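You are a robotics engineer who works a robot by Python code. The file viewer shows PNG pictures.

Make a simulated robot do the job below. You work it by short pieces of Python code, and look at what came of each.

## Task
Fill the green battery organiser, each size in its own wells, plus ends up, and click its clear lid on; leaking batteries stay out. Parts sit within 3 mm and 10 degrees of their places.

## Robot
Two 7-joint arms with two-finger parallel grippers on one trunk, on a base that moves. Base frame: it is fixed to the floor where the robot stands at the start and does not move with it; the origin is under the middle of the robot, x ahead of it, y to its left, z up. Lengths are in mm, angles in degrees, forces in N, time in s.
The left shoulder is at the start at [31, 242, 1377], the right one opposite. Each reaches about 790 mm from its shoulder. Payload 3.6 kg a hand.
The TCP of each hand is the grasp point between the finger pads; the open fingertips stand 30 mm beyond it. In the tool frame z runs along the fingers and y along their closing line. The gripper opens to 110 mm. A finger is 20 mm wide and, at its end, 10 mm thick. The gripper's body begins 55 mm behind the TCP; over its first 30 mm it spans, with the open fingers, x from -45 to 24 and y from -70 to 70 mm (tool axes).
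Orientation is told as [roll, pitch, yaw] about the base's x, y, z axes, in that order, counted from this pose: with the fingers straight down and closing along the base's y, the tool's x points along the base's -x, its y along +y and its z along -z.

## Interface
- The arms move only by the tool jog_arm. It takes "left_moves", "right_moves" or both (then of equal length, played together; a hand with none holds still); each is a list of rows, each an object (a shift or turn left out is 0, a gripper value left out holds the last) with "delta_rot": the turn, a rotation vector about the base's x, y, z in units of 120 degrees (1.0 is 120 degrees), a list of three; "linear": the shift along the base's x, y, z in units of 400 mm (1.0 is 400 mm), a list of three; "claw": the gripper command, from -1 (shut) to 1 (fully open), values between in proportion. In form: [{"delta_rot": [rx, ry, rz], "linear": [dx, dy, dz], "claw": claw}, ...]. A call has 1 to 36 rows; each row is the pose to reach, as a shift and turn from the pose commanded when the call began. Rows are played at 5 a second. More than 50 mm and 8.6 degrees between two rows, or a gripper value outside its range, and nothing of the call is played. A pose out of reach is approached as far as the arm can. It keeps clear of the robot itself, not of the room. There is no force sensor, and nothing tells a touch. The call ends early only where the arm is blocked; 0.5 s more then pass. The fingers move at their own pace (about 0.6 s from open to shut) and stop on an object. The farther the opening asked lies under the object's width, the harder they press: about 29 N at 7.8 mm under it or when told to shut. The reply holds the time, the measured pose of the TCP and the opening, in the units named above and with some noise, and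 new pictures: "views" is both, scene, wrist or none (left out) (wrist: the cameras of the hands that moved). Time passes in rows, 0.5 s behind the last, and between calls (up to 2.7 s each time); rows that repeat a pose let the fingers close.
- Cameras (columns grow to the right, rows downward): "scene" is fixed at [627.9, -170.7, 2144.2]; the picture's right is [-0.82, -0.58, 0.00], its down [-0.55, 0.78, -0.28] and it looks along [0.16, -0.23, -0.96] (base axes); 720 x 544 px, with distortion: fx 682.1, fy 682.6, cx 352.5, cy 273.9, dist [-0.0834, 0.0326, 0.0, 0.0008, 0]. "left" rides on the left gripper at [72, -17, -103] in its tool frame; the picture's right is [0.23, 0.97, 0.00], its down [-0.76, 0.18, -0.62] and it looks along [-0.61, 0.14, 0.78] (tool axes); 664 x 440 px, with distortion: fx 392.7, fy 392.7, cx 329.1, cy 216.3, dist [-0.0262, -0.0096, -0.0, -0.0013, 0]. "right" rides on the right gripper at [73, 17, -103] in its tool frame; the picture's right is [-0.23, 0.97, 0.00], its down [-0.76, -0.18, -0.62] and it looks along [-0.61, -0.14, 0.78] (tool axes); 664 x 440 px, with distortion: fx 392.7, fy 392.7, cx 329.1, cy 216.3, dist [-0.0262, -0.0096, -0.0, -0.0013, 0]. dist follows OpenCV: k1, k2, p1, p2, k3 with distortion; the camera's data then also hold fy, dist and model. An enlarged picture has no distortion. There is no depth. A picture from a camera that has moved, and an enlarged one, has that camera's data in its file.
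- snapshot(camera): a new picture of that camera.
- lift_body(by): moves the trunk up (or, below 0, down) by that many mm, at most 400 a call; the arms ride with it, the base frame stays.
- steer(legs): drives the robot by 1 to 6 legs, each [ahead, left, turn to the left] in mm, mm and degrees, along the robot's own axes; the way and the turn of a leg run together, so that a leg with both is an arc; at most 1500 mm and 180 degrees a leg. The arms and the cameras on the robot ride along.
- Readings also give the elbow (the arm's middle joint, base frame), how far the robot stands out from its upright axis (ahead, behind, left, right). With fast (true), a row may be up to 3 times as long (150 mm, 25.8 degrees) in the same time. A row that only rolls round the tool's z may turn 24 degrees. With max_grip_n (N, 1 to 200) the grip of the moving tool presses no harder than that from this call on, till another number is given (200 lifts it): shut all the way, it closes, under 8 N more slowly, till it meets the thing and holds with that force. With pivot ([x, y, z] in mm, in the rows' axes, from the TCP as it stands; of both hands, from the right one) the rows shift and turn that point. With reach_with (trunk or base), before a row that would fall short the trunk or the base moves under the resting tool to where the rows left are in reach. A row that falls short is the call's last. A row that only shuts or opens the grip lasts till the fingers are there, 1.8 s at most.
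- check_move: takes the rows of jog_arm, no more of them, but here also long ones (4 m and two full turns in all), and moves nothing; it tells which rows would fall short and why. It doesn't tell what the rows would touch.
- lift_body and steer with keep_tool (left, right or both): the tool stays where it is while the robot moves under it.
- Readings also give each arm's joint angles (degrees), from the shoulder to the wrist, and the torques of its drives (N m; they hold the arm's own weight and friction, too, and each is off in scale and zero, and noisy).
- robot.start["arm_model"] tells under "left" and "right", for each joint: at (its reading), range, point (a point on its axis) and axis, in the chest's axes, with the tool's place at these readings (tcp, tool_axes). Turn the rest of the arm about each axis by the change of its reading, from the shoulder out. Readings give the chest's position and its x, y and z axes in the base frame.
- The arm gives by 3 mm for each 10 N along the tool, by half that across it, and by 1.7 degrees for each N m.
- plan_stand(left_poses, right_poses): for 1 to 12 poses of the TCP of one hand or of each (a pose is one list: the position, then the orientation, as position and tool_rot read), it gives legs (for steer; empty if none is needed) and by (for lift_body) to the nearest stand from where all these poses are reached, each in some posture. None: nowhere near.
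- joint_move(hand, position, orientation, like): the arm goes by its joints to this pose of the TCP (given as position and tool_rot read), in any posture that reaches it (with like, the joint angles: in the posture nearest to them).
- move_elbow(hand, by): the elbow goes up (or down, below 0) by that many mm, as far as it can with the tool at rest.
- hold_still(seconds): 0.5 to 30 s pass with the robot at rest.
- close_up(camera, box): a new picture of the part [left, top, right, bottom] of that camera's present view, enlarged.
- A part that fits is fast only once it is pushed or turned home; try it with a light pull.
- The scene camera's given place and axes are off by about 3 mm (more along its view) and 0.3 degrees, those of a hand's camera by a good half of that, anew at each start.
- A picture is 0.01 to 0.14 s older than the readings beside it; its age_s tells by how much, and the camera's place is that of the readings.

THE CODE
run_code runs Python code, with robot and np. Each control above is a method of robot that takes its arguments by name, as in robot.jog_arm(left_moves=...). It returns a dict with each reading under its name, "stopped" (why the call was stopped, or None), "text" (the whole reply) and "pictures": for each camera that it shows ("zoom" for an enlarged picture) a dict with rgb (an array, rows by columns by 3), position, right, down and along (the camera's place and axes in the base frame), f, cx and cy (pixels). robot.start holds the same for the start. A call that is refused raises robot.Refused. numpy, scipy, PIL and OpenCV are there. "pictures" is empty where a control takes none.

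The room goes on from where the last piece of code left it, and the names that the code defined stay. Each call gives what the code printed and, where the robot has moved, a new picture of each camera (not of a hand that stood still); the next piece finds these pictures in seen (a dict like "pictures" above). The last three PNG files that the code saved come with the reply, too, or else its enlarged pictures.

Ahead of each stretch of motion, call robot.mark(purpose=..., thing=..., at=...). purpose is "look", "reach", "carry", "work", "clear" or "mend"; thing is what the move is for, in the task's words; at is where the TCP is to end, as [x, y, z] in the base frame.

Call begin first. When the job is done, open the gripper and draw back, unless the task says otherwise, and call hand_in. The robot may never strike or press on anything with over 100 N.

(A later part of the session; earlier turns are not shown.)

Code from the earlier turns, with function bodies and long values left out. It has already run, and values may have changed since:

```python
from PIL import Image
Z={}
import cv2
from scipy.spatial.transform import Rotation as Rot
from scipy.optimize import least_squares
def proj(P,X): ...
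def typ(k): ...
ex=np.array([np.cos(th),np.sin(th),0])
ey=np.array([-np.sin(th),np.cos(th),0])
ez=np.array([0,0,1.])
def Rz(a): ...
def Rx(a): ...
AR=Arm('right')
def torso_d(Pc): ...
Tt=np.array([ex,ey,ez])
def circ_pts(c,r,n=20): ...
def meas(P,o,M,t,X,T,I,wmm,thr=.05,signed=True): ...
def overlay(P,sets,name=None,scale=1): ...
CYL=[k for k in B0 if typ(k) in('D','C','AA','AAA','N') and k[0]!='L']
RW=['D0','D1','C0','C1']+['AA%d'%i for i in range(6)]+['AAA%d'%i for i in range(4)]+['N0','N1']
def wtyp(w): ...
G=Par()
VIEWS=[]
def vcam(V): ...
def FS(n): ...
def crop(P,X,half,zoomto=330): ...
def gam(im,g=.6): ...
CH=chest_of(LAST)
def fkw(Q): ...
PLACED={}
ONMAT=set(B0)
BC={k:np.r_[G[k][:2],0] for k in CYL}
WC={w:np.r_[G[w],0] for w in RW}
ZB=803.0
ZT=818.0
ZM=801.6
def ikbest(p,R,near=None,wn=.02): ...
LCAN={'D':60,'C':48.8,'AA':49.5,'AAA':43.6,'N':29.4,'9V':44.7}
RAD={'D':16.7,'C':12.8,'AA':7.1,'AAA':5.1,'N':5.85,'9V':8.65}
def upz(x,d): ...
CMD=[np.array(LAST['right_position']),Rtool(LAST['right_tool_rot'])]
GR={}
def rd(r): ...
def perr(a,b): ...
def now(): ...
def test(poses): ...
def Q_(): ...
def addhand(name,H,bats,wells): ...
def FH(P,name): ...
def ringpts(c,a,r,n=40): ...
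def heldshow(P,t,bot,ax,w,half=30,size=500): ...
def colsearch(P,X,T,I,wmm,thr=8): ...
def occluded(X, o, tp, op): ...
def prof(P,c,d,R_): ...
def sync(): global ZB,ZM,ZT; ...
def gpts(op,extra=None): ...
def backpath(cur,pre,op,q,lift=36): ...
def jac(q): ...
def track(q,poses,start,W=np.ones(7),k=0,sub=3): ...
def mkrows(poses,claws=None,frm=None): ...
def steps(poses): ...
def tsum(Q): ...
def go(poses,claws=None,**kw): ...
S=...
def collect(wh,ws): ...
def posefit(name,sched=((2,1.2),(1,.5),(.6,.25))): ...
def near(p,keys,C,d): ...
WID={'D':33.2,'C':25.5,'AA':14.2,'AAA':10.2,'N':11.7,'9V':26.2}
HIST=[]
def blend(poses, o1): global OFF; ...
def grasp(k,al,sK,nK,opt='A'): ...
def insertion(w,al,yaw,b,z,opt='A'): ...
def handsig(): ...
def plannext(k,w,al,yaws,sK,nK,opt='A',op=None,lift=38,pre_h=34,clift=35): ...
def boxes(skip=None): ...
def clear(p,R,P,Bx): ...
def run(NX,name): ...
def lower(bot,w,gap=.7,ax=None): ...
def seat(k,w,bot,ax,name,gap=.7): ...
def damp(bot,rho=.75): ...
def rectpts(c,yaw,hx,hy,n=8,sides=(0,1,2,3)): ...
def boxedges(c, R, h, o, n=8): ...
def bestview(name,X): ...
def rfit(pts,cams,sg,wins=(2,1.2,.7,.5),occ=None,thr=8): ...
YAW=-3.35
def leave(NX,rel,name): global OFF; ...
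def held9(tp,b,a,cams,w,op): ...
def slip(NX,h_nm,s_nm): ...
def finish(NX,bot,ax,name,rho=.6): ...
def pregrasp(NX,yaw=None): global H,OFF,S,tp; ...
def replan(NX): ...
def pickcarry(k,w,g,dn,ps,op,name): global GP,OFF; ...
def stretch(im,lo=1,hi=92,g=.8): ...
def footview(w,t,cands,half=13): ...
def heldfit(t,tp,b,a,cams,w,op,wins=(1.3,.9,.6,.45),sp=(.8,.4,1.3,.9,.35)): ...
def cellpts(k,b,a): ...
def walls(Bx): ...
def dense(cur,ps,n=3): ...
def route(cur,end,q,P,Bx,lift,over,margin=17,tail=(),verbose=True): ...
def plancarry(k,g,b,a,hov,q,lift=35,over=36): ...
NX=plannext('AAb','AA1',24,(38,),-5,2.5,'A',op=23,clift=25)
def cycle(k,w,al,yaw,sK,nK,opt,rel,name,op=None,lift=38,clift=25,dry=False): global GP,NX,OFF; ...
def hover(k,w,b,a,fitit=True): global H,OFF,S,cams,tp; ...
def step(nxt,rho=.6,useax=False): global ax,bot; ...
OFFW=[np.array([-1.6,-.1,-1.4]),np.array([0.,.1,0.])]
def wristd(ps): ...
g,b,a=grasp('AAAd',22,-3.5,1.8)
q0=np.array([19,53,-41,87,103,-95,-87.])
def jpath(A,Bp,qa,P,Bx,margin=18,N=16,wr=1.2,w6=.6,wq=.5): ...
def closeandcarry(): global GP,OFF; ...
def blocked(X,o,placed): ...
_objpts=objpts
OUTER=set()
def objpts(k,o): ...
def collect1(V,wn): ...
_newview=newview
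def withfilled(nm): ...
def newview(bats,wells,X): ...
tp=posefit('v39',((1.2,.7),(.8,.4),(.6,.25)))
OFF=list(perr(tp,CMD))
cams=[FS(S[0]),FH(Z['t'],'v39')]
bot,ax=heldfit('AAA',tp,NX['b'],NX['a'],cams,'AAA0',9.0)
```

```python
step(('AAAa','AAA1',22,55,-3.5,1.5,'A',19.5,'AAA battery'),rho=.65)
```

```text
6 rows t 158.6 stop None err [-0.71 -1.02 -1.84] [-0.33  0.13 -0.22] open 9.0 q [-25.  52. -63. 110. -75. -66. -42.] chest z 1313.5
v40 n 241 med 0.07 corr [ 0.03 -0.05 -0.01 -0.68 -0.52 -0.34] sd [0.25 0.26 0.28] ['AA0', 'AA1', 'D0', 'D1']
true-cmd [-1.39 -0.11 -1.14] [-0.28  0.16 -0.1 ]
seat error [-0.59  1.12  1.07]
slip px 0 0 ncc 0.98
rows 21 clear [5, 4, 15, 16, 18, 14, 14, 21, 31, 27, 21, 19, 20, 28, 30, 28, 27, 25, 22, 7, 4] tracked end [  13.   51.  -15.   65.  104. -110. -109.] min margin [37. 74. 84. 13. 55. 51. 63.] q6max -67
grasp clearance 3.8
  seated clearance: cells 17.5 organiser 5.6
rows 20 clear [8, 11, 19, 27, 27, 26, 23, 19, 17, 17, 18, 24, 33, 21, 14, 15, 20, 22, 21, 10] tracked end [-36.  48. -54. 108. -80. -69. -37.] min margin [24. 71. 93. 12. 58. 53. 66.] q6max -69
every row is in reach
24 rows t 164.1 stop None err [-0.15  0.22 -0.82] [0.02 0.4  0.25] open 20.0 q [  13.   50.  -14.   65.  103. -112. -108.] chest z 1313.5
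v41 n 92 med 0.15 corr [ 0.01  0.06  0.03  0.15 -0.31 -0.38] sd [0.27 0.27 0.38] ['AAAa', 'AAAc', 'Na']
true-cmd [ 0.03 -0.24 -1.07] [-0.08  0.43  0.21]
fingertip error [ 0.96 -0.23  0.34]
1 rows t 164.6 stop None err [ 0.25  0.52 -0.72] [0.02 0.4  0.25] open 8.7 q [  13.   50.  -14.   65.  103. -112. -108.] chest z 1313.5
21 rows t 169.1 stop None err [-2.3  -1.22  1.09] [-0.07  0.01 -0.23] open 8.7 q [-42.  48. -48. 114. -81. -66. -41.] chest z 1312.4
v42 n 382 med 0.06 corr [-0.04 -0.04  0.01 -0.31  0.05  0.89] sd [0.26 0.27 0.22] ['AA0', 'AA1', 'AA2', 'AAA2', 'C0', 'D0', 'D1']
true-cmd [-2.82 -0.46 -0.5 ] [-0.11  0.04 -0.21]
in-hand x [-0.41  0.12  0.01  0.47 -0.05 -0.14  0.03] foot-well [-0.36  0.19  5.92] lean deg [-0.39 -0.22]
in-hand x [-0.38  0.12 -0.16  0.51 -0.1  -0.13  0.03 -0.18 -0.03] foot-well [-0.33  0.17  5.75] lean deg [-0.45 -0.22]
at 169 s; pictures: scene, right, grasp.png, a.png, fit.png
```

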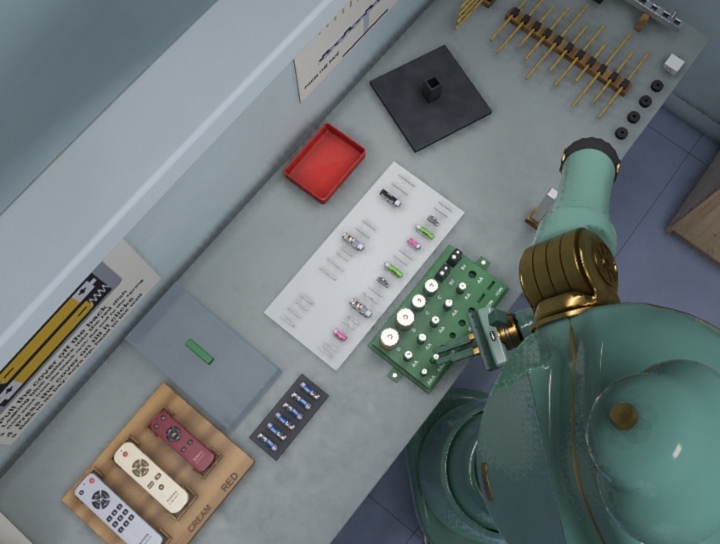

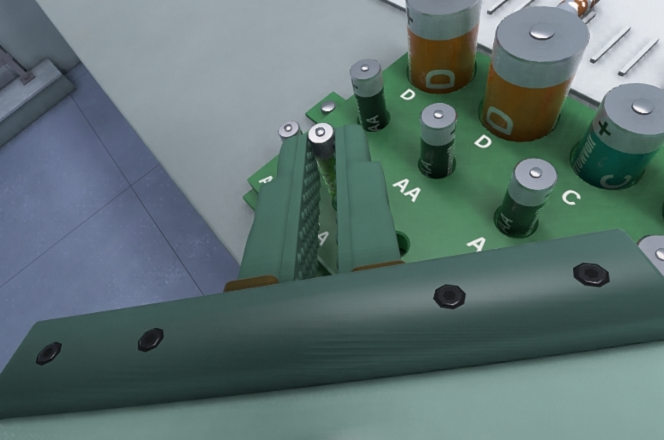

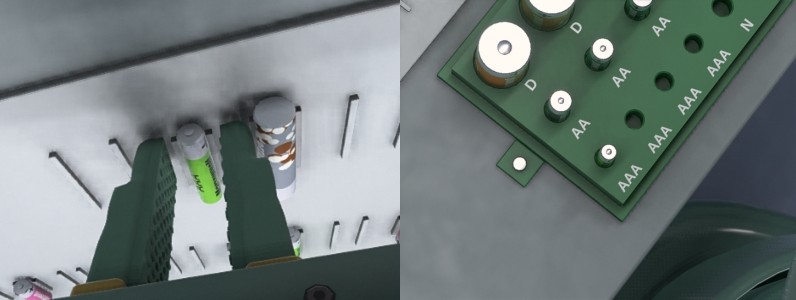

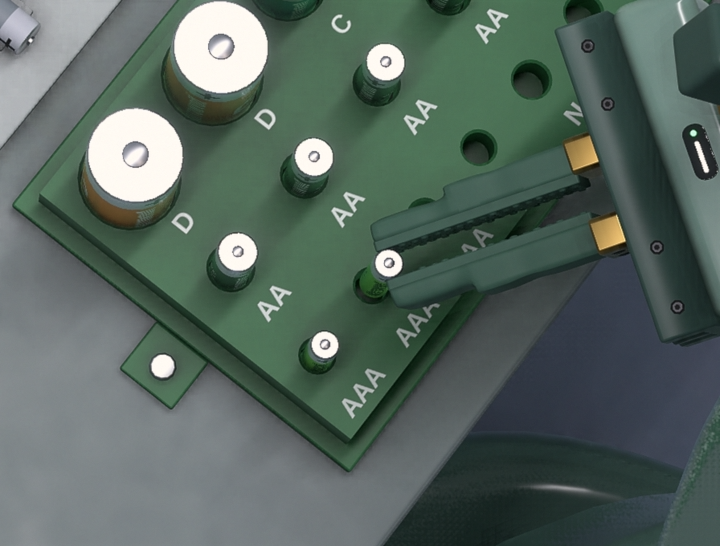

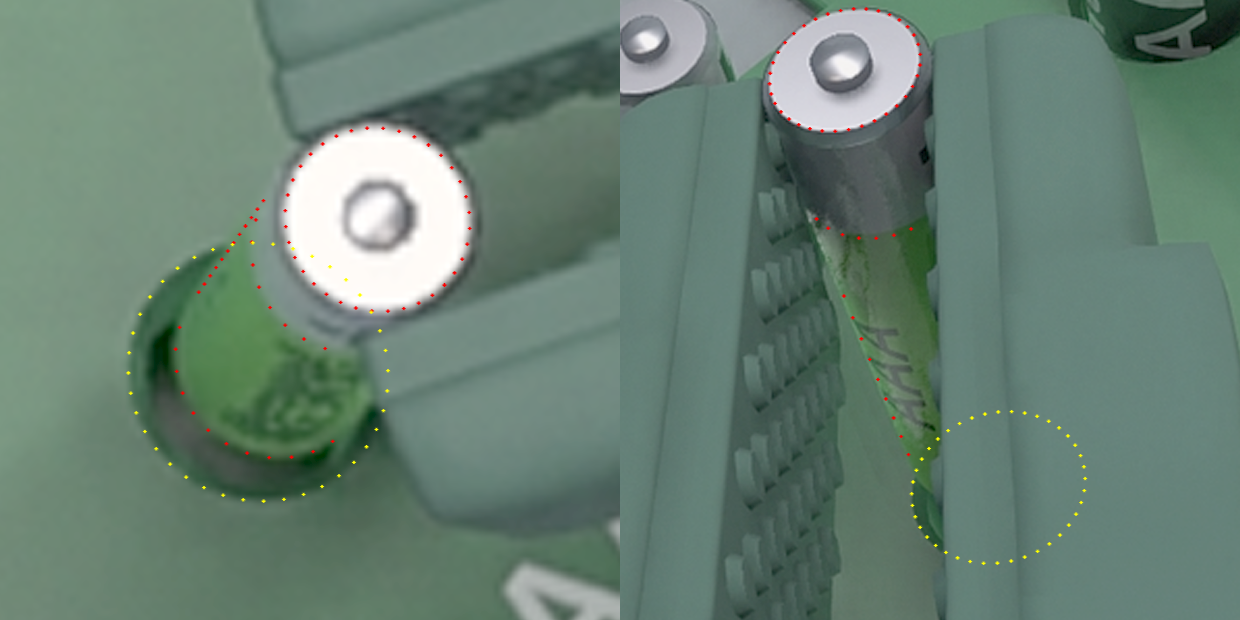

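```python
step(('AAAc','AAA2',22,46,-3.5,1.5,'A',19.5,'AAA battery'),rho=.6)
```

```text
6 rows t 170.5 stop None err [-2.15 -0.01 -0.06] [-0.08 -0.17 -0.3 ] open 8.7 q [-39.  46. -49. 108. -83. -66. -38.] chest z 1312.5
v43 n 373 med 0.07 corr [-0.02  0.01  0.01  0.31  0.03  0.64] sd [0.24 0.24 0.19] ['AA0', 'AA1', 'AA2', 'AAA0', 'AAA2', 'C0', 'D0', 'D1']
true-cmd [-1.86 -0.05 -1.69] [-0.12 -0.17 -0.29]
seat error [ 0.95  0.41 -1.19]
slip px 0 0 ncc 0.98
rows 20 clear [5, 5, 16, 18, 19, 15, 13, 17, 19, 24, 19, 17, 17, 17, 18, 17, 17, 18, 9, 4] tracked end [ -16.   59.   -8.   93.  103.  -95. -102.] min margin [20. 70. 99. 12. 57. 69. 70.] q6max -66
grasp clearance 7.5
  seated clearance: cells 14.9 organiser 5.6
rows 20 clear [9, 13, 16, 18, 21, 18, 17, 17, 17, 18, 20, 19, 20, 14, 15, 15, 21, 25, 21, 10] tracked end [-37.  46. -56. 106. -73. -81. -31.] min margin [20. 69. 91. 12. 59. 67. 71.] q6max -81
every row is in reach
23 rows t 175.6 stop None err [-1.13 -1.32 -2.12] [-0.09  0.11  0.19] open 19.8 q [ -17.   58.   -6.   94.  103.  -96. -102.] chest z 1310.0
v44 n 214 med 0.07 corr [-0.04 -0.04 -0.03 -0.26  0.43 -0.07] sd [0.25 0.25 0.23] ['AAAb', 'AAAc', 'Na']
true-cmd [-1.13 -0.47 -1.27] [-0.1   0.19  0.16]
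fingertip error [-0.04 -0.53  0.13]
1 rows t 176.1 stop None err [-0.93 -0.82 -2.22] [-0.09  0.11  0.19] open 8.9 q [ -17.   58.   -6.   94.  103.  -96. -101.] chest z 1310.0
21 rows t 180.6 stop None err [-1.98  0.89 -1.61] [-0.18  0.35  0.24] open 8.9 q [-42.  48. -52. 112. -74. -79. -35.] chest z 1309.7
v45 n 576 med 0.08 corr [ 0.06  0.05  0.1   0.68 -0.27  0.07] sd [0.24 0.24 0.14] ['AA0', 'AA1', 'AA2', 'AA3', 'AAA0', 'AAA3', 'C0', 'C1', 'D0', 'D1']
true-cmd [-1.37  0.41 -2.33] [-0.1   0.29  0.04]
in-hand x [-0.32 -0.06 -0.25  0.08 -0.05 -0.13  0.02] foot-well [0.42 0.82 4.76] lean deg [0.09 0.08]
in-hand x [-0.3   0.03 -0.56  0.15 -0.09 -0.12  0.02 -0.19 -0.05] foot-well [0.51 0.74 4.44] lean deg [0.02 0.07]
at 181 s; pictures: scene, right, grasp.png, a.png, fit.png
```

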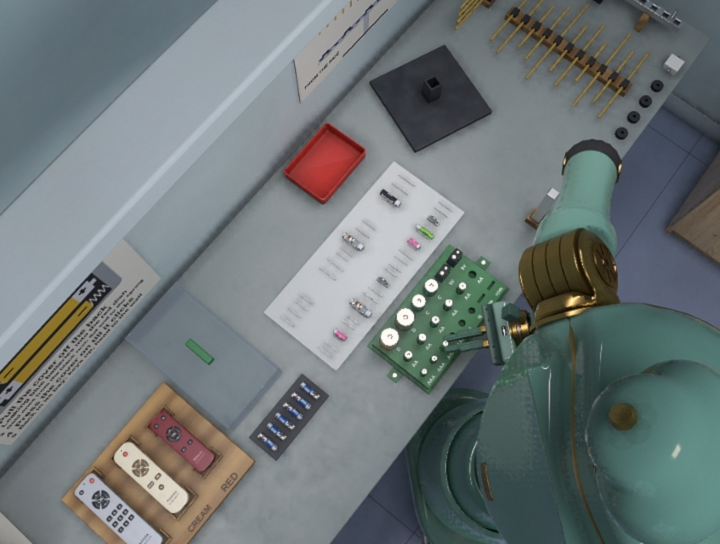

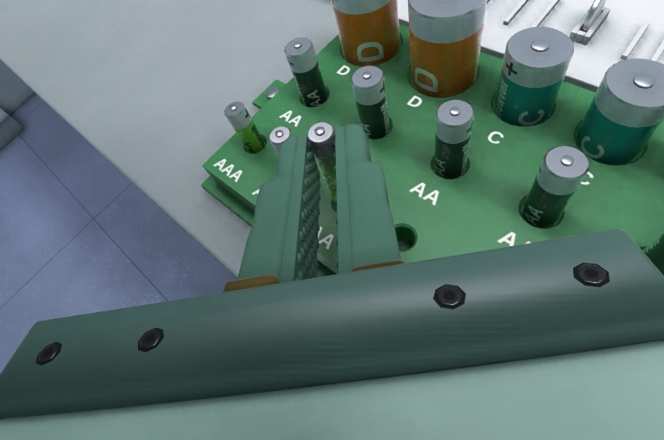

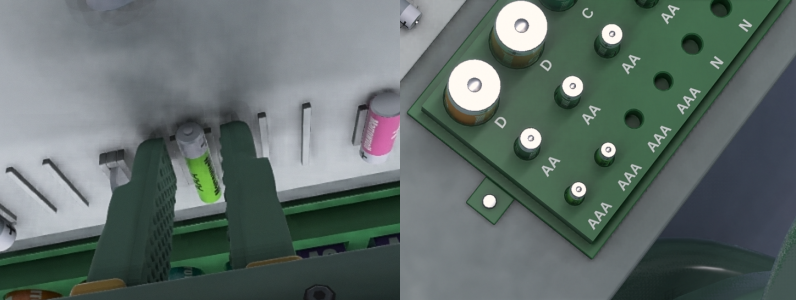

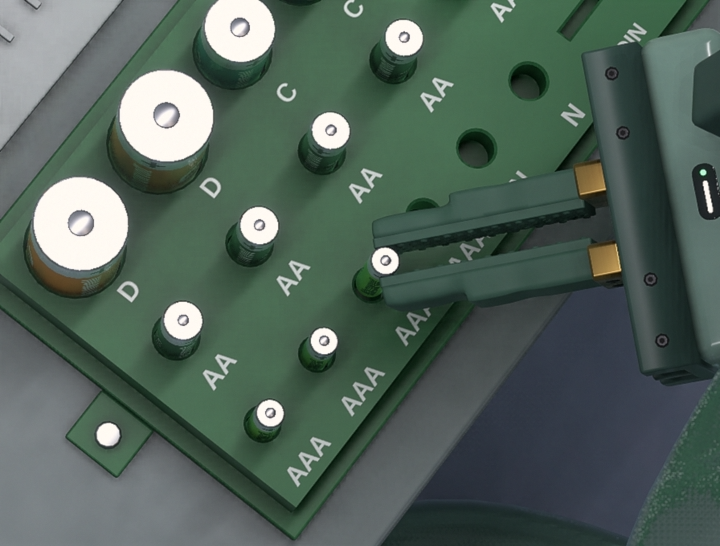

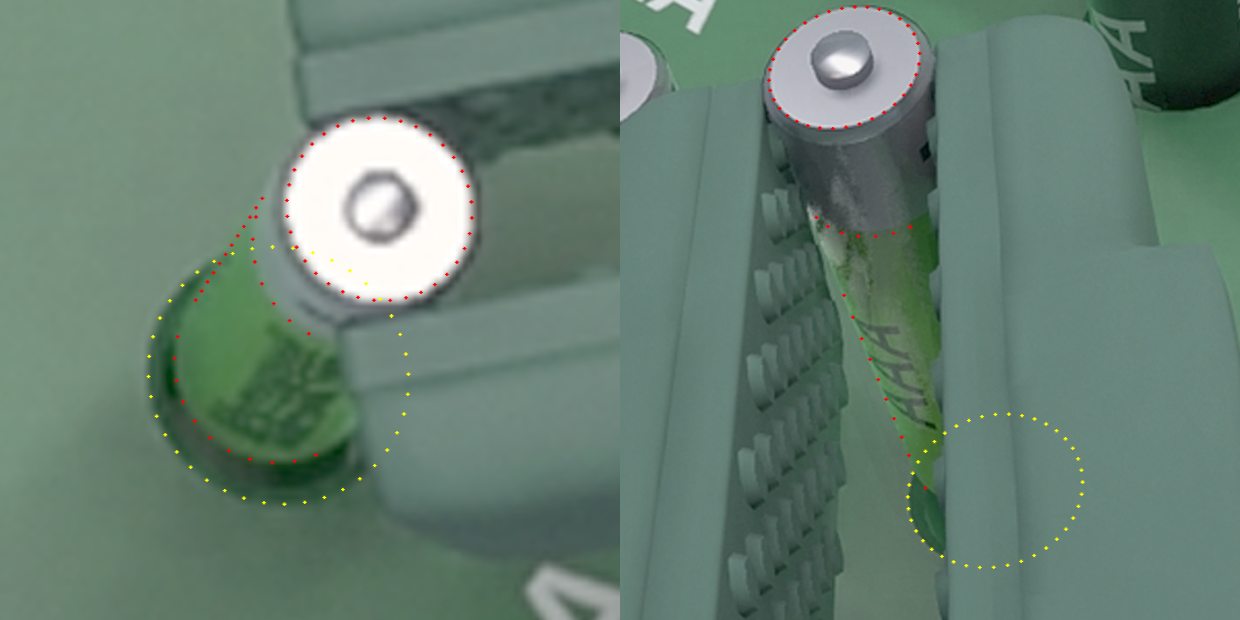

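```python
step(('AAAb','AAA3',22,38,-3.5,1.5,'A',19,'AAA battery'),rho=.6)
```

```text
6 rows t 182.1 stop None err [-0.76 -0.78 -2.07] [-0.18  0.35  0.24] open 8.9 q [-40.  46. -53. 108. -75. -78. -33.] chest z 1309.7
v46 n 566 med 0.08 corr [ 0.04 -0.03  0.08 -0.49 -0.03 -0.21] sd [0.23 0.22 0.13] ['AA0', 'AA1', 'AA2', 'AA3', 'AAA0', 'AAA1', 'AAA3', 'C0', 'C1', 'D0', 'D1', 'N0']
true-cmd [-1.28 -0.19 -1.58] [-0.14  0.34  0.04]
seat error [ 0.09 -0.6   0.75]
slip px 0 0 ncc 0.97
rows 19 clear [5, 3, 14, 19, 15, 13, 17, 21, 27, 27, 29, 26, 25, 25, 23, 23, 19, 10, 4] tracked end [ -36.   81.  -15.   89.  117.  -61. -129.] min margin [14. 40. 95. 13. 32. 82. 33.] q6max -28
grasp clearance 7.8
  seated clearance: cells 12.7 organiser 5.6
rows 22 clear [9, 14, 15, 16, 17, 16, 16, 16, 18, 16, 17, 19, 21, 21, 23, 16, 14, 18, 16, 19, 21, 10] tracked end [-45.  41. -48. 105. -75. -83. -27.] min margin [13. 54. 99. 13. 40. 78. 38.] q6max -50
every row is in reach
22 rows t 187.2 stop None err [-1.7   0.17 -1.32] [-0.09  0.11  0.19] open 18.8 q [ -39.   80.  -11.   90.  116.  -62. -128.] chest z 1310.5
v47 n 138 med 0.06 corr [ 0.04 -0.01 -0.01 -0.29 -0.54  0.13] sd [0.27 0.25 0.45] ['AAAb', 'Na']
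true-cmd [-2.15  0.65 -1.92] [-0.06  0.13  0.15]
fingertip error [-1.1   0.55 -0.52]
corrected
3 rows t 188.0 stop None err [-2.37  0.69 -1.94] [-0.09  0.11  0.19] open 9.0 q [ -39.   80.  -11.   90.  116.  -62. -128.] chest z 1310.5
23 rows t 192.9 stop None err [-0.19  0.35 -1.01] [-0.25 -0.07 -0.29] open 9.0 q [-49.  42. -46. 110. -75. -83. -31.] chest z 1312.1
v48 n 764 med 0.08 corr [-0.06 -0.    0.03  0.15  0.7   0.1 ] sd [0.24 0.23 0.12] ['AA0', 'AA1', 'AA2', 'AA3', 'AA4', 'AAA0', 'AAA1', 'C0', 'C1', 'D0', 'D1', 'N0']
true-cmd [-1.09 -0.43 -2.03] [-0.27 -0.03 -0.28]
in-hand x [-0.65 -0.11 -0.51 -0.19 -0.12 -0.13  0.02] foot-well [ 1.02 -0.35  5.06] lean deg [-0.05  0.48]
in-hand x [-0.6   0.01 -0.96 -0.18 -0.12 -0.13  0.02 -0.18 -0.04] foot-well [ 1.06 -0.48  4.61] lean deg [-0.05  0.47]
at 193 s; pictures: scene, right, grasp.png, a.png, fit.png
```

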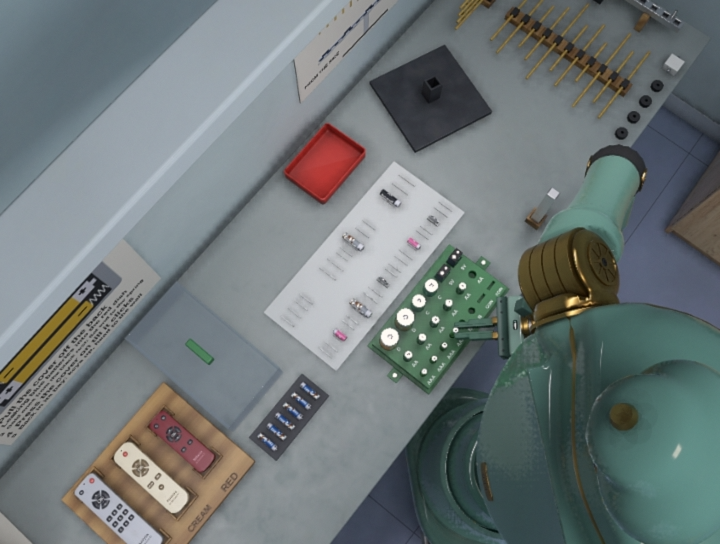

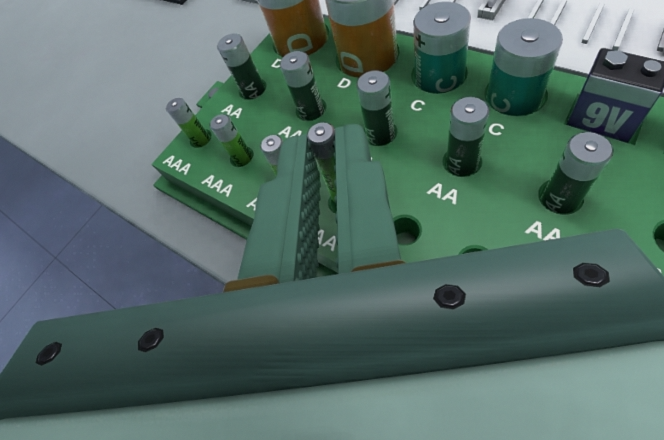

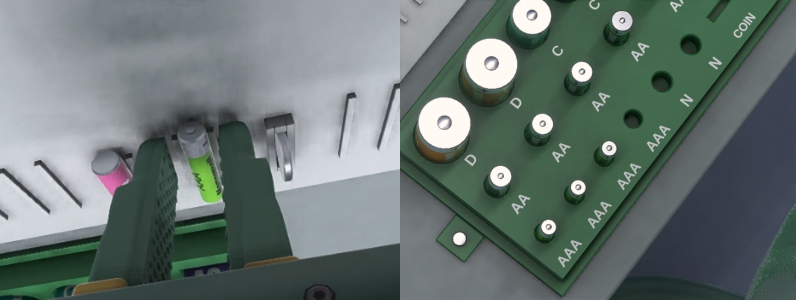

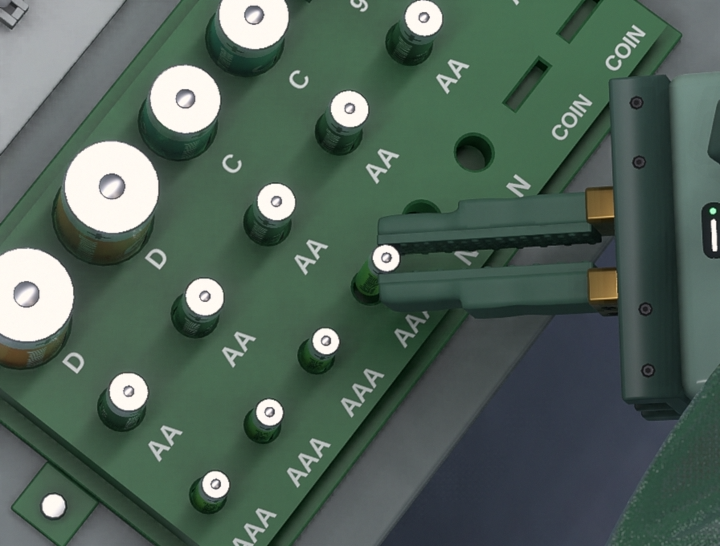

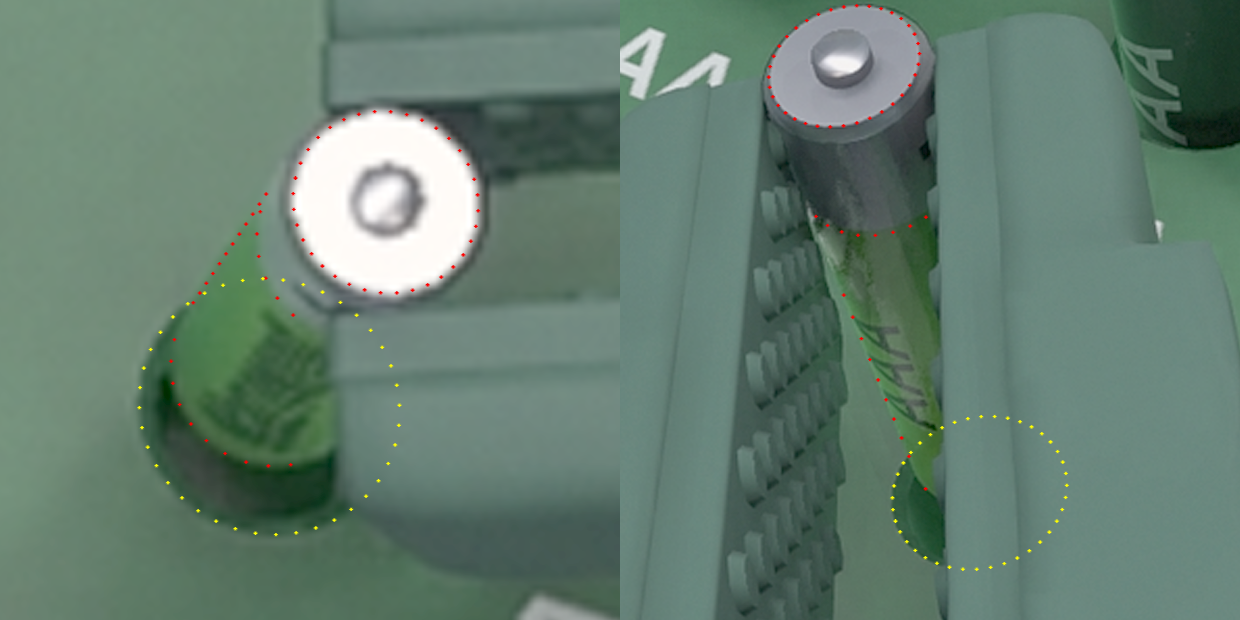

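```python
def lower(bot,w,gap=.7,ax=None):
    c=now();rel=c[0]-bot;R=c[1]
    if ax is not None and np.degrees(np.hypot(*ax[:2]))>.4:
        Rc=Rot.from_rotvec(np.cross(ax,ez)).as_matrix();rel=Rc@rel;R=Rc@R
    tip=min((rel+R@[x,y,30])[2] for x in(-10,10) for y in(-16,16));ze=max(ZB+gap,ZT+1.3-tip);print('foot ends %.1f above the floor'%(ze-ZB))
    zs=[max(ZT+2.5,bot[2]-2),ZT+.5,ZT-3.5]+([ZT-9.5] if ze<ZT-13.5 else[(ZT-3.5+ze+1.5)/2])+[ze+1.5,ze]
    return [(WC[w]+[0,0,z]+rel,R) for z in zs]
ok=finish(NX,bot,None,NX['name'],.6);print(ok)
if ok:
    for al,y in((45,30),(45,50),(52,40)): cycle('Nb','N0',al,y,-3.2,1.7,'A',19.5,'N battery',dry=True)
```

```text
foot ends 0.7 above the floor
6 rows t 194.5 stop None err [-0.63 -0.   -1.2 ] [-0.31 -0.11 -0.28] open 9.0 q [-46.  40. -46. 106. -76. -82. -29.] chest z 1312.0
v49 n 738 med 0.07 corr [-0.03 -0.02  0.04 -0.21  0.12  0.2 ] sd [0.21 0.19 0.11] ['AA0', 'AA1', 'AA2', 'AA3', 'AA4', 'AAA0', 'AAA1', 'AAA2', 'C0', 'C1', 'D0', 'D1', 'N0', 'N1']
true-cmd [-1.26  0.18 -2.08] [-0.29 -0.04 -0.3 ]
seat error [-0.16  0.61 -0.06]
slip px 0 0 ncc 0.93
True
rows 21 clear [7, 6, 18, 22, 19, 16, 16, 17, 20, 21, 23, 26, 30, 30, 28, 24, 20, 18, 18, 10, 5] tracked end [  28.   33.  -25.   53.  121. -132.  -88.] min margin [ 15.  56. 101.   8.  38.  30.  84.] q6max -79
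grasp clearance 34.7
  seated clearance: cells 10.0 organiser -3.9
rows 21 clear [10, 23, 26, 26, 25, 19, 17, 16, 16, 17, 24, 25, 25, 21, 19, 14, 15, 16, 16, 20, 10] tracked end [-30.  57. -70. 121. -34. -95. -30.] min margin [31. 58. 77. 11. 39. 30. 88.] q6max -95
every row is in reach
NOT RUN
rows 21 clear [7, 6, 18, 22, 19, 16, 16, 17, 20, 21, 23, 26, 30, 30, 28, 24, 20, 18, 18, 10, 5] tracked end [  28.   33.  -25.   53.  121. -132.  -88.] min margin [ 15.  56. 101.   8.  38.  30.  84.] q6max -79
grasp clearance 34.7
  seated clearance: cells 15.3 organiser -3.9
rows 23 clear [10, 23, 27, 26, 27, 21, 18, 17, 16, 16, 18, 26, 20, 20, 22, 28, 19, 14, 16, 15, 19, 20, 10] tracked end [-36.  64. -65. 119. -51. -75. -40.] min margin [26. 58. 82. 13. 39. 30. 88.] q6max -75
every row is in reach
NOT RUN
rows 23 clear [7, 6, 17, 20, 16, 15, 14, 17, 19, 24, 21, 19, 18, 18, 17, 17, 17, 17, 18, 20, 23, 10, 5] tracked end [  35.   16.   18.   36.  101. -166.  -78.] min margin [ 16.  32. 101.  12.  27.  -6.  89.] q6max -81
grasp clearance 34.6
  seated clearance: cells 12.4 organiser -2.1
rows 24 clear [10, 23, 28, 26, 23, 21, 20, 18, 17, 16, 16, 17, 19, 23, 30, 20, 23, 24, 13, 15, 17, 23, 20, 10] tracked end [-49.  58. -46. 125. -40. -71. -52.] min margin [  9.  37. 101.   5.  33.  -7.  86.] q6max -71
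every row is in reach
NOT RUN
at 195 s; pictures: scene, right, a.png, seat.png
```

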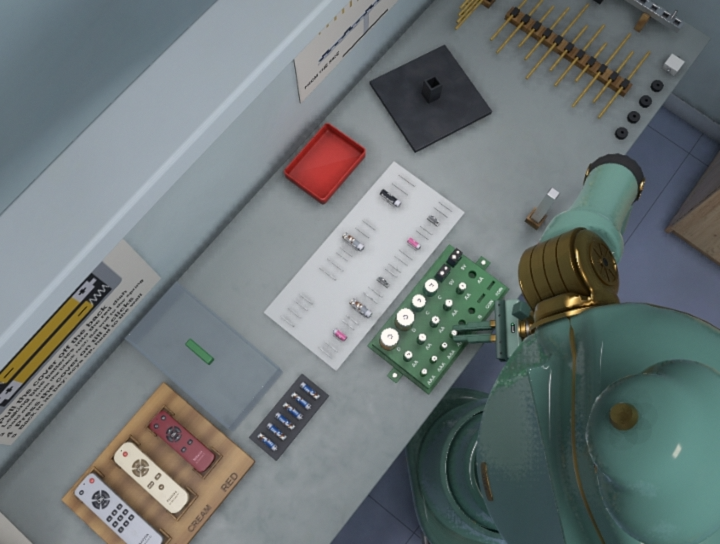

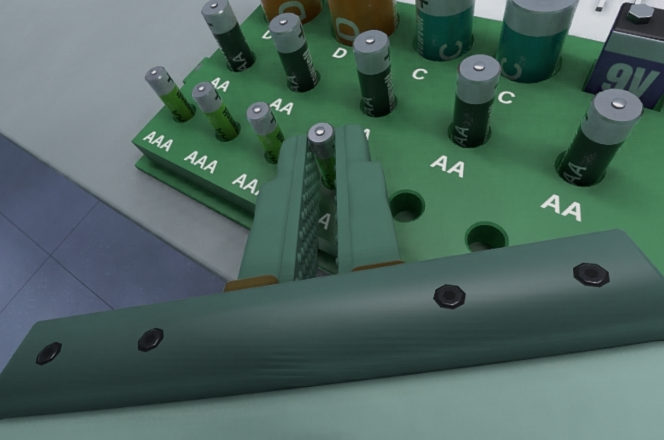

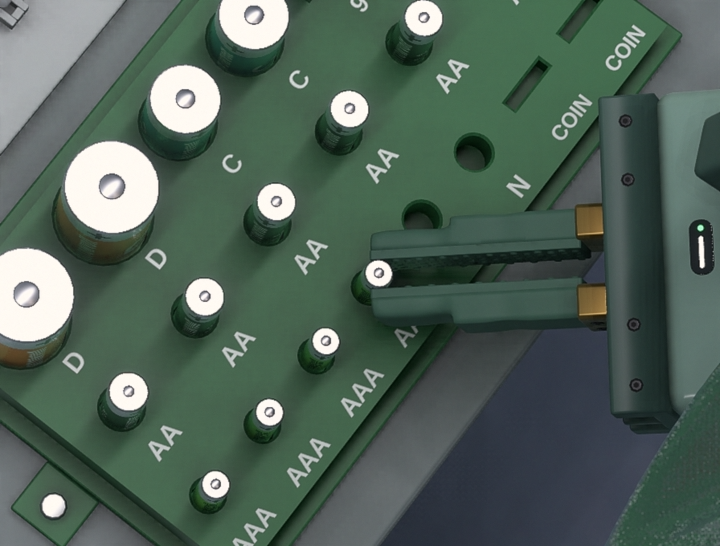

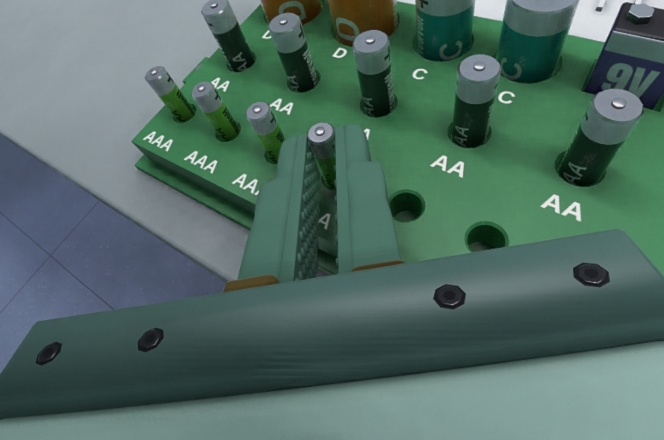

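```python
bot,ax=cycle('Nb','N0',45,45,-3.2,1.7,'A',19.5,'N battery')
```

```text
rows 21 clear [7, 6, 18, 22, 19, 16, 16, 17, 20, 21, 23, 26, 30, 30, 28, 24, 20, 18, 18, 10, 5] tracked end [  28.   33.  -25.   53.  121. -132.  -88.] min margin [ 15.  56. 101.   8.  38.  30.  84.] q6max -79
grasp clearance 34.7
  seated clearance: cells 13.8 organiser -3.9
rows 22 clear [10, 23, 26, 25, 25, 24, 21, 18, 17, 16, 17, 21, 28, 28, 27, 26, 19, 19, 15, 17, 20, 10] tracked end [-34.  63. -67. 120. -47. -80. -38.] min margin [27. 58. 80. 11. 39. 30. 88.] q6max -80
every row is in reach
24 rows t 200.0 stop None err [-0.88  1.39 -1.64] [-0.06  0.2  -0.08] open 23.0 q [  28.   33.  -25.   53.  121. -132.  -87.] chest z 1311.7
v50 n 62 med 0.08 corr [ 0.    0.06  0.01  0.89 -0.05  0.07] sd [0.27 0.27 0.59] ['Nb']
true-cmd [-1.48  0.34 -1.42] [-0.04  0.24  0.03]
fingertip error [-0.46  0.3   0.01]
1 rows t 200.6 stop None err [-1.18  1.59 -1.94] [-0.06  0.2  -0.18] open 10.5 q [  28.   33.  -25.   53.  121. -132.  -87.] chest z 1311.7
23 rows t 205.5 stop None err [-0.3   0.78 -1.19] [ 0.01 -0.02 -0.22] open 10.4 q [-40.  64. -62. 125. -47. -81. -40.] chest z 1311.4
v51 n 566 med 0.04 corr [-0.14 -0.02 -0.06 -0.02  0.71  0.33] sd [0.24 0.25 0.13] ['AA1', 'AA2', 'AA3', 'AA4', 'AA5', 'AAA0', 'AAA1', 'AAA2', 'AAA3', 'C0', 'C1', 'N1']
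true-cmd [-1.75  0.22 -1.98] [-0.07  0.18 -0.13]
in-hand x [-0.26 -0.22 -0.62  0.58 -0.31 -0.09  0.01] foot-well [0.09 0.62 5.22] lean deg [-0.56 -0.08]
in-hand x [-0.16 -0.01 -1.34  0.57 -0.22 -0.1  -0.   -0.19 -0.03] foot-well [0.13 0.41 4.49] lean deg [-0.49 -0.14]
at 206 s; pictures: scene, right, grasp.png, a.png, fit.png
```

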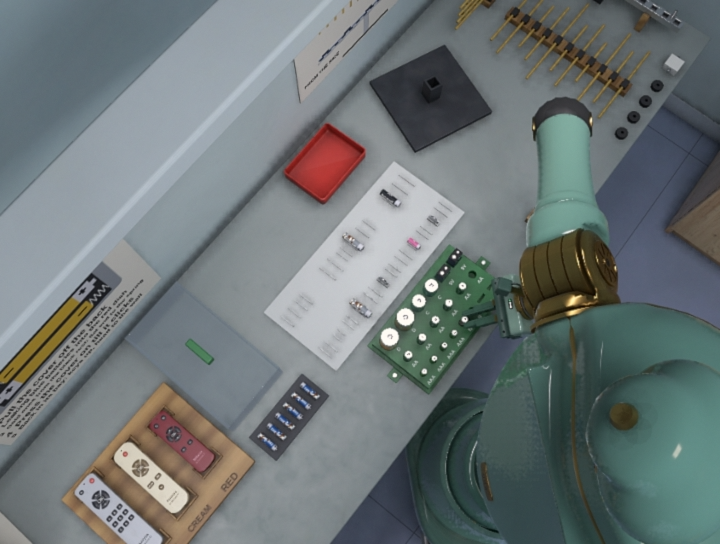

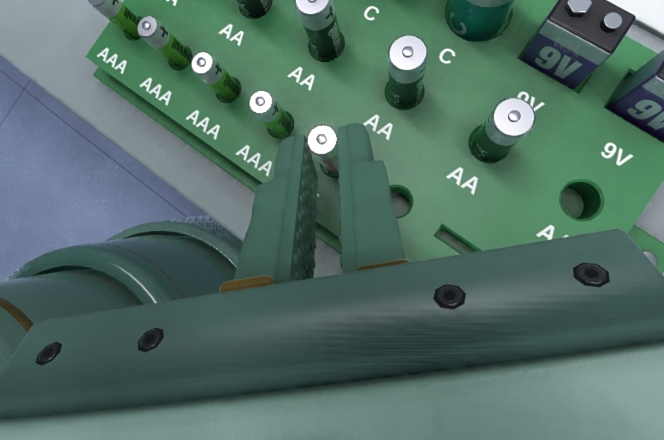

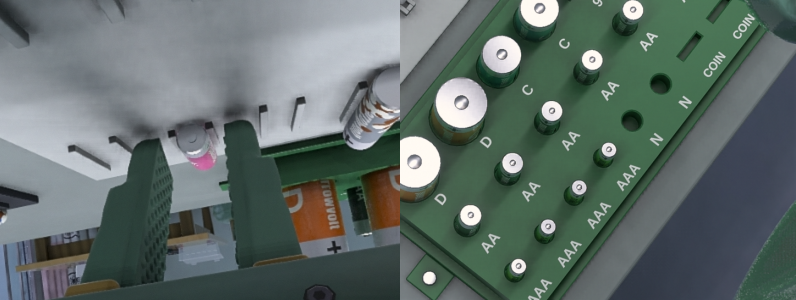

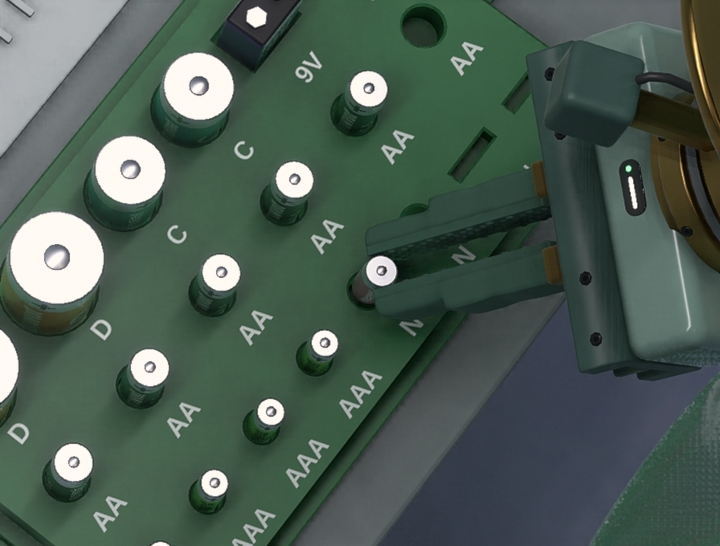

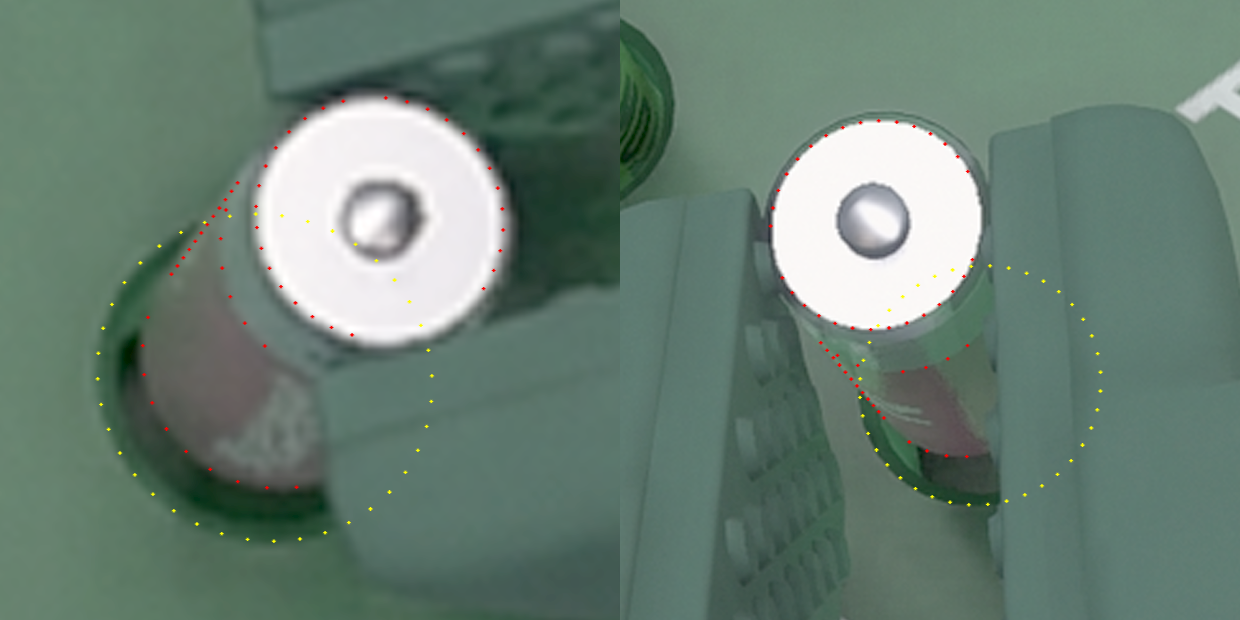

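```python
ok=finish(NX,bot,None,NX['name'],.6);print(ok)
if ok:
    for args in(('Na','N1',31,30,-2,1.6,'B'),('Na','N1',31,55,-2,1.6,'B'),('Na','N1',30,30,-2,1.6,'A'),('Na','N1',30,60,-2,1.6,'A'),('AAa','AA5',48,50,-7,3,'B'),('AAa','AA5',28,20,-5,2.3,'A')):
        print(args)
        try: cycle(*args,20,'N battery',dry=True)
        except Exception as e: print('fail',e)
```

```text
foot ends 4.3 above the floor
6 rows t 206.9 stop None err [-0.51  0.06 -0.84] [-0.07  0.17 -0.15] open 10.4 q [-38.  63. -62. 121. -48. -79. -40.] chest z 1311.4
v52 n 459 med 0.03 corr [-0.05 -0.04  0.04 -0.09  0.34 -0.14] sd [0.23 0.23 0.13] ['AA1', 'AA2', 'AA3', 'AA4', 'AA5', 'AAA0', 'AAA1', 'AAA2', 'AAA3', 'C1', 'N0', 'N1']
true-cmd [-1.31 -0.39 -1.05] [-0.11  0.24 -0.16]
seat error [ 0.44 -0.61  0.93]
slip px 0 0 ncc 1.0
True
('Na', 'N1', 31, 30, -2, 1.6, 'B')
rows 13 clear [7, 13, 14, 18, 17, 14, 18, 21, 26, 25, 24, 10, 6] tracked end [-42.  77. -32. 121.   3. -69. -26.] min margin [ 19.  61.  85.  15. 117.  67. 129.] q6max -69
grasp clearance 13.3
  seated clearance: cells 9.2 organiser -5.7
rows 25 clear [10, 24, 30, 26, 23, 20, 17, 17, 18, 16, 16, 17, 20, 20, 19, 19, 19, 16, 16, 16, 17, 21, 27, 21, 10] tracked end [-60.  36. -32. 107. -78. -71. 152.] min margin [ -4.  59. 115.  15.  86.  80.  20.] q6max -71
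every row is in reach
NOT RUN
('Na', 'N1', 31, 55, -2, 1.6, 'B')
rows 13 clear [7, 13, 14, 18, 17, 14, 18, 21, 26, 25, 24, 10, 6] tracked end [-42.  77. -32. 121.   3. -69. -26.] min margin [ 19.  61.  85.  15. 117.  67. 129.] q6max -69
grasp clearance 13.3
  seated clearance: cells 16.2 organiser -5.7
rows 25 clear [10, 23, 30, 27, 23, 21, 20, 20, 17, 16, 18, 16, 16, 16, 17, 17, 16, 18, 16, 16, 18, 25, 30, 21, 10] tracked end [-58.  52. -37. 103. -91. -65. 159.] min margin [ -5.  64. 110.  18.  73.  83.  13.] q6max -65
every row is in reach
NOT RUN
('Na', 'N1', 30, 30, -2, 1.6, 'A')
rows 33 clear [7, 13, 16, 14, 18, 19, 17, 16, 17, 19, 18, 17, 17, 18, 18, 17, 17, 17, 19, 20, 20, 20, 22, 23, 25, 25, 26, 26, 28, 29, 27, 10, 6] tracked end [-49.  13.  23. 121.  21. -59.  62.] min margin [ 14.  36.  85.  15. 117.  66. 109.] q6max -59
grasp clearance 18.3
  seated clearance: cells 9.2 organiser -5.9
rows 30 clear [10, 23, 28, 28, 27, 23, 22, 21, 22, 22, 22, 22, 22, 19, 18, 18, 17, 19, 19, 17, 16, 17, 18, 19, 19, 16, 16, 25, 21, 10] tracked end [-44.  48. -56. 106. -58. -94. -19.] min margin [ 13.  37.  91.  14. 106.  65. 109.] q6max -62
every row is in reach
NOT RUN
('Na', 'N1', 30, 60, -2, 1.6, 'A')
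rows 33 clear [7, 13, 16, 14, 18, 19, 17, 16, 17, 19, 18, 17, 17, 18, 18, 17, 17, 17, 19, 20, 20, 20, 22, 23, 25, 25, 26, 26, 28, 29, 27, 10, 6] tracked end [-49.  13.  23. 121.  21. -59.  62.] min margin [ 14.  36.  85.  15. 117.  66. 109.] q6max -59
grasp clearance 18.3
  seated clearance: cells 17.8 organiser -5.9
rows 33 clear [10, 23, 28, 27, 26, 23, 20, 18, 18, 18, 19, 21, 21, 18, 17, 17, 18, 16, 17, 20, 18, 16, 17, 18, 19, 19, 20, 17, 17, 22, 27, 21, 10] tracked end [-48.  59. -52. 101. -86. -74. -18.] min margin [  6.  37.  95.  16.  78.  80. 109.] q6max -62
every row is in reach
NOT RUN
('AAa', 'AA5', 48, 50, -7, 3, 'B')
rows 14 clear [7, 13, 15, 18, 23, 12, 17, 21, 17, 18, 27, 23, 9, 4] tracked end [-37.  77. -38. 105. -13. -70. -11.] min margin [ 14.  62.  85.  16. 117.  62. 132.] q6max -70
grasp clearance 18.6
  seated clearance: cells 21.5 organiser 13.1
rows 24 clear [10, 23, 25, 23, 21, 20, 19, 19, 19, 20, 23, 24, 24, 27, 33, 34, 22, 16, 16, 17, 16, 22, 22, 10] tracked end [  20.   75. -138.  115.  -43.  -96.  173.] min margin [24. 38.  6. 15. 94. 68. -1.] q6max -24
every row is in reach
NOT RUN
('AAa', 'AA5', 28, 20, -5, 2.3, 'A')
rows 33 clear [7, 13, 23, 18, 16, 17, 21, 19, 18, 17, 16, 15, 18, 19, 18, 19, 24, 20, 20, 23, 25, 26, 27, 28, 30, 34, 36, 31, 27, 25, 23, 8, 4] tracked end [-46.  30.  28. 106.  39. -56.  57.] min margin [ 15.  53.  85.  15. 117.  66. 112.] q6max -56
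grasp clearance 30.0
  seated clearance: cells 16.2 organiser 10.8
rows 30 clear [10, 23, 28, 28, 28, 28, 29, 30, 31, 32, 33, 34, 33, 30, 22, 17, 17, 19, 21, 25, 32, 41, 28, 17, 16, 16, 16, 23, 22, 10] tracked end [ -48.   54.  -54.  106.  -47. -105.   -4.] min margin [  9.  54.  93.  18. 117.  52. 113.] q6max -58
every row is in reach
NOT RUN
at 207 s; pictures: scene, right, a.png, seat.png
```

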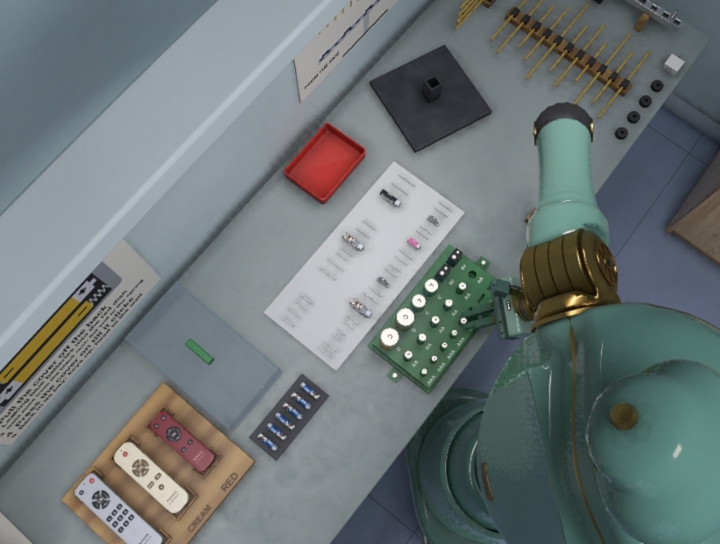

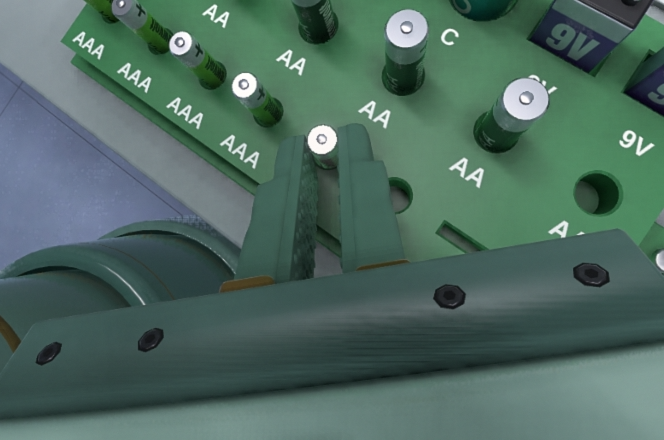

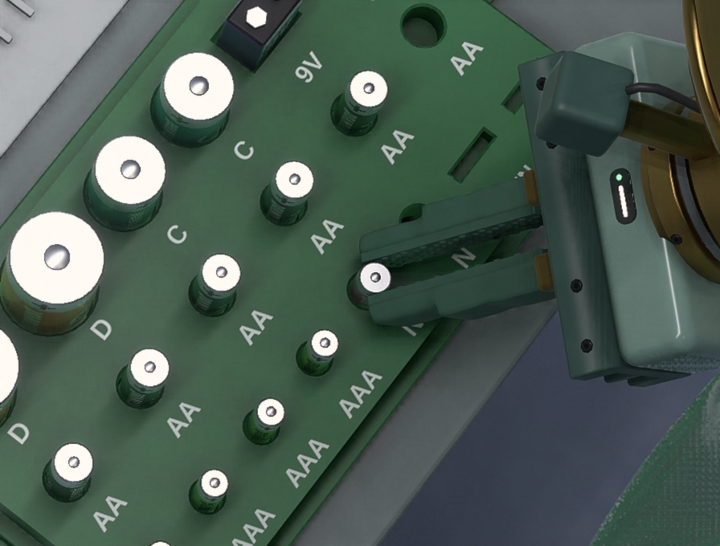

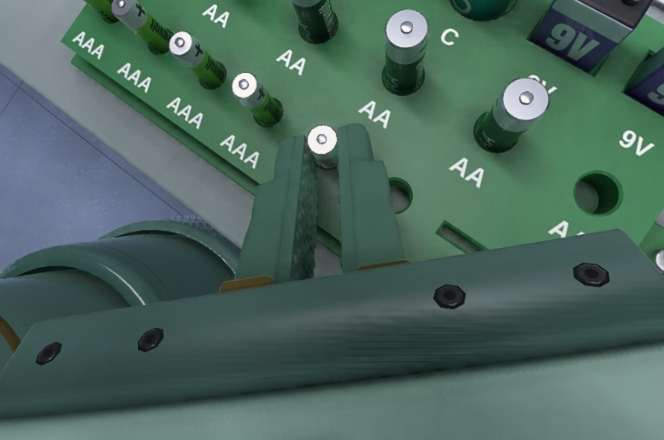

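```python
def coinpts(c,nrm,o,n=28,r=10,h=1.6):
    # outline of a disc: each rim point is taken on the face where it bounds the picture
    X,T,I=ringpts(c,nrm,r,n);e=(X-c)/r;v=o-c;v/=np.linalg.norm(v);s=-np.sign((e@v)*(nrm@v))[:,None]
    return X+s*h*nrm,T,I
ims=[];YK={}
for k,sv,hv in(('Ka','m1',['v47','v36']),('Kb','m2',['v29','v17'])):
    c0=BC[k]+[0,0,ZM+10];cs=[FS(sv)]+[bestview(v,c0) for v in hv]
    def pose(x): return c0+ex*x[0]+ey*x[1]+ez*x[2],Rz(YAW+x[3])@Rx(x[4])@[0,1,0]
    def pts(x,P,ref):
        c,nr=pose(x);X,T,I=coinpts(c,nr,P['position']);X0=coinpts(*pose(ref),P['position'])[0];keep=X0[:,2]>ZM+8
        return X[keep],T[keep],I[keep]
    x=np.zeros(5);r_=[]
    for P in cs:
        Q=crop(P,c0,17,400);Q['rgb']=gam(Q['rgb'],.8);c,nr=pose(x);r_.append(overlay(Q,[(proj(Q,ringpts(c+nr*s*1.6,nr,10)[0]),col) for s,col in((1,(255,0,0)),(-1,(0,255,255)))]))
    ims.append(np.hstack(r_));print(k,Tt@c0)
Image.fromarray(np.vstack(ims)).save('a.png')
P=FS('o1')
for w in('K0','K1'):
    c=WC[w]+[0,0,ZT];v=c-P['position'];print(w,'tan',(v@ey)/v[2],prof(P,c,ey,14))
```

```text
Ka [ 833.8  -632.66  814.36]
Kb [ 833.55 -462.12  814.36]
K0 tan 0.3207245304688354 [(-11.6, -74), (-10.2, -94), (-7.65, 51), (-6.2, 7), (-5.05, 7), (11.6, 72)]
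K1 tan 0.34620456614984413 [(-11.6, -64), (-10.2, -105), (-7.45, 49), (-5.45, 8), (-3.35, 7), (-2.6, 7), (11.6, 74)]
at 207 s; pictures: a.png
```

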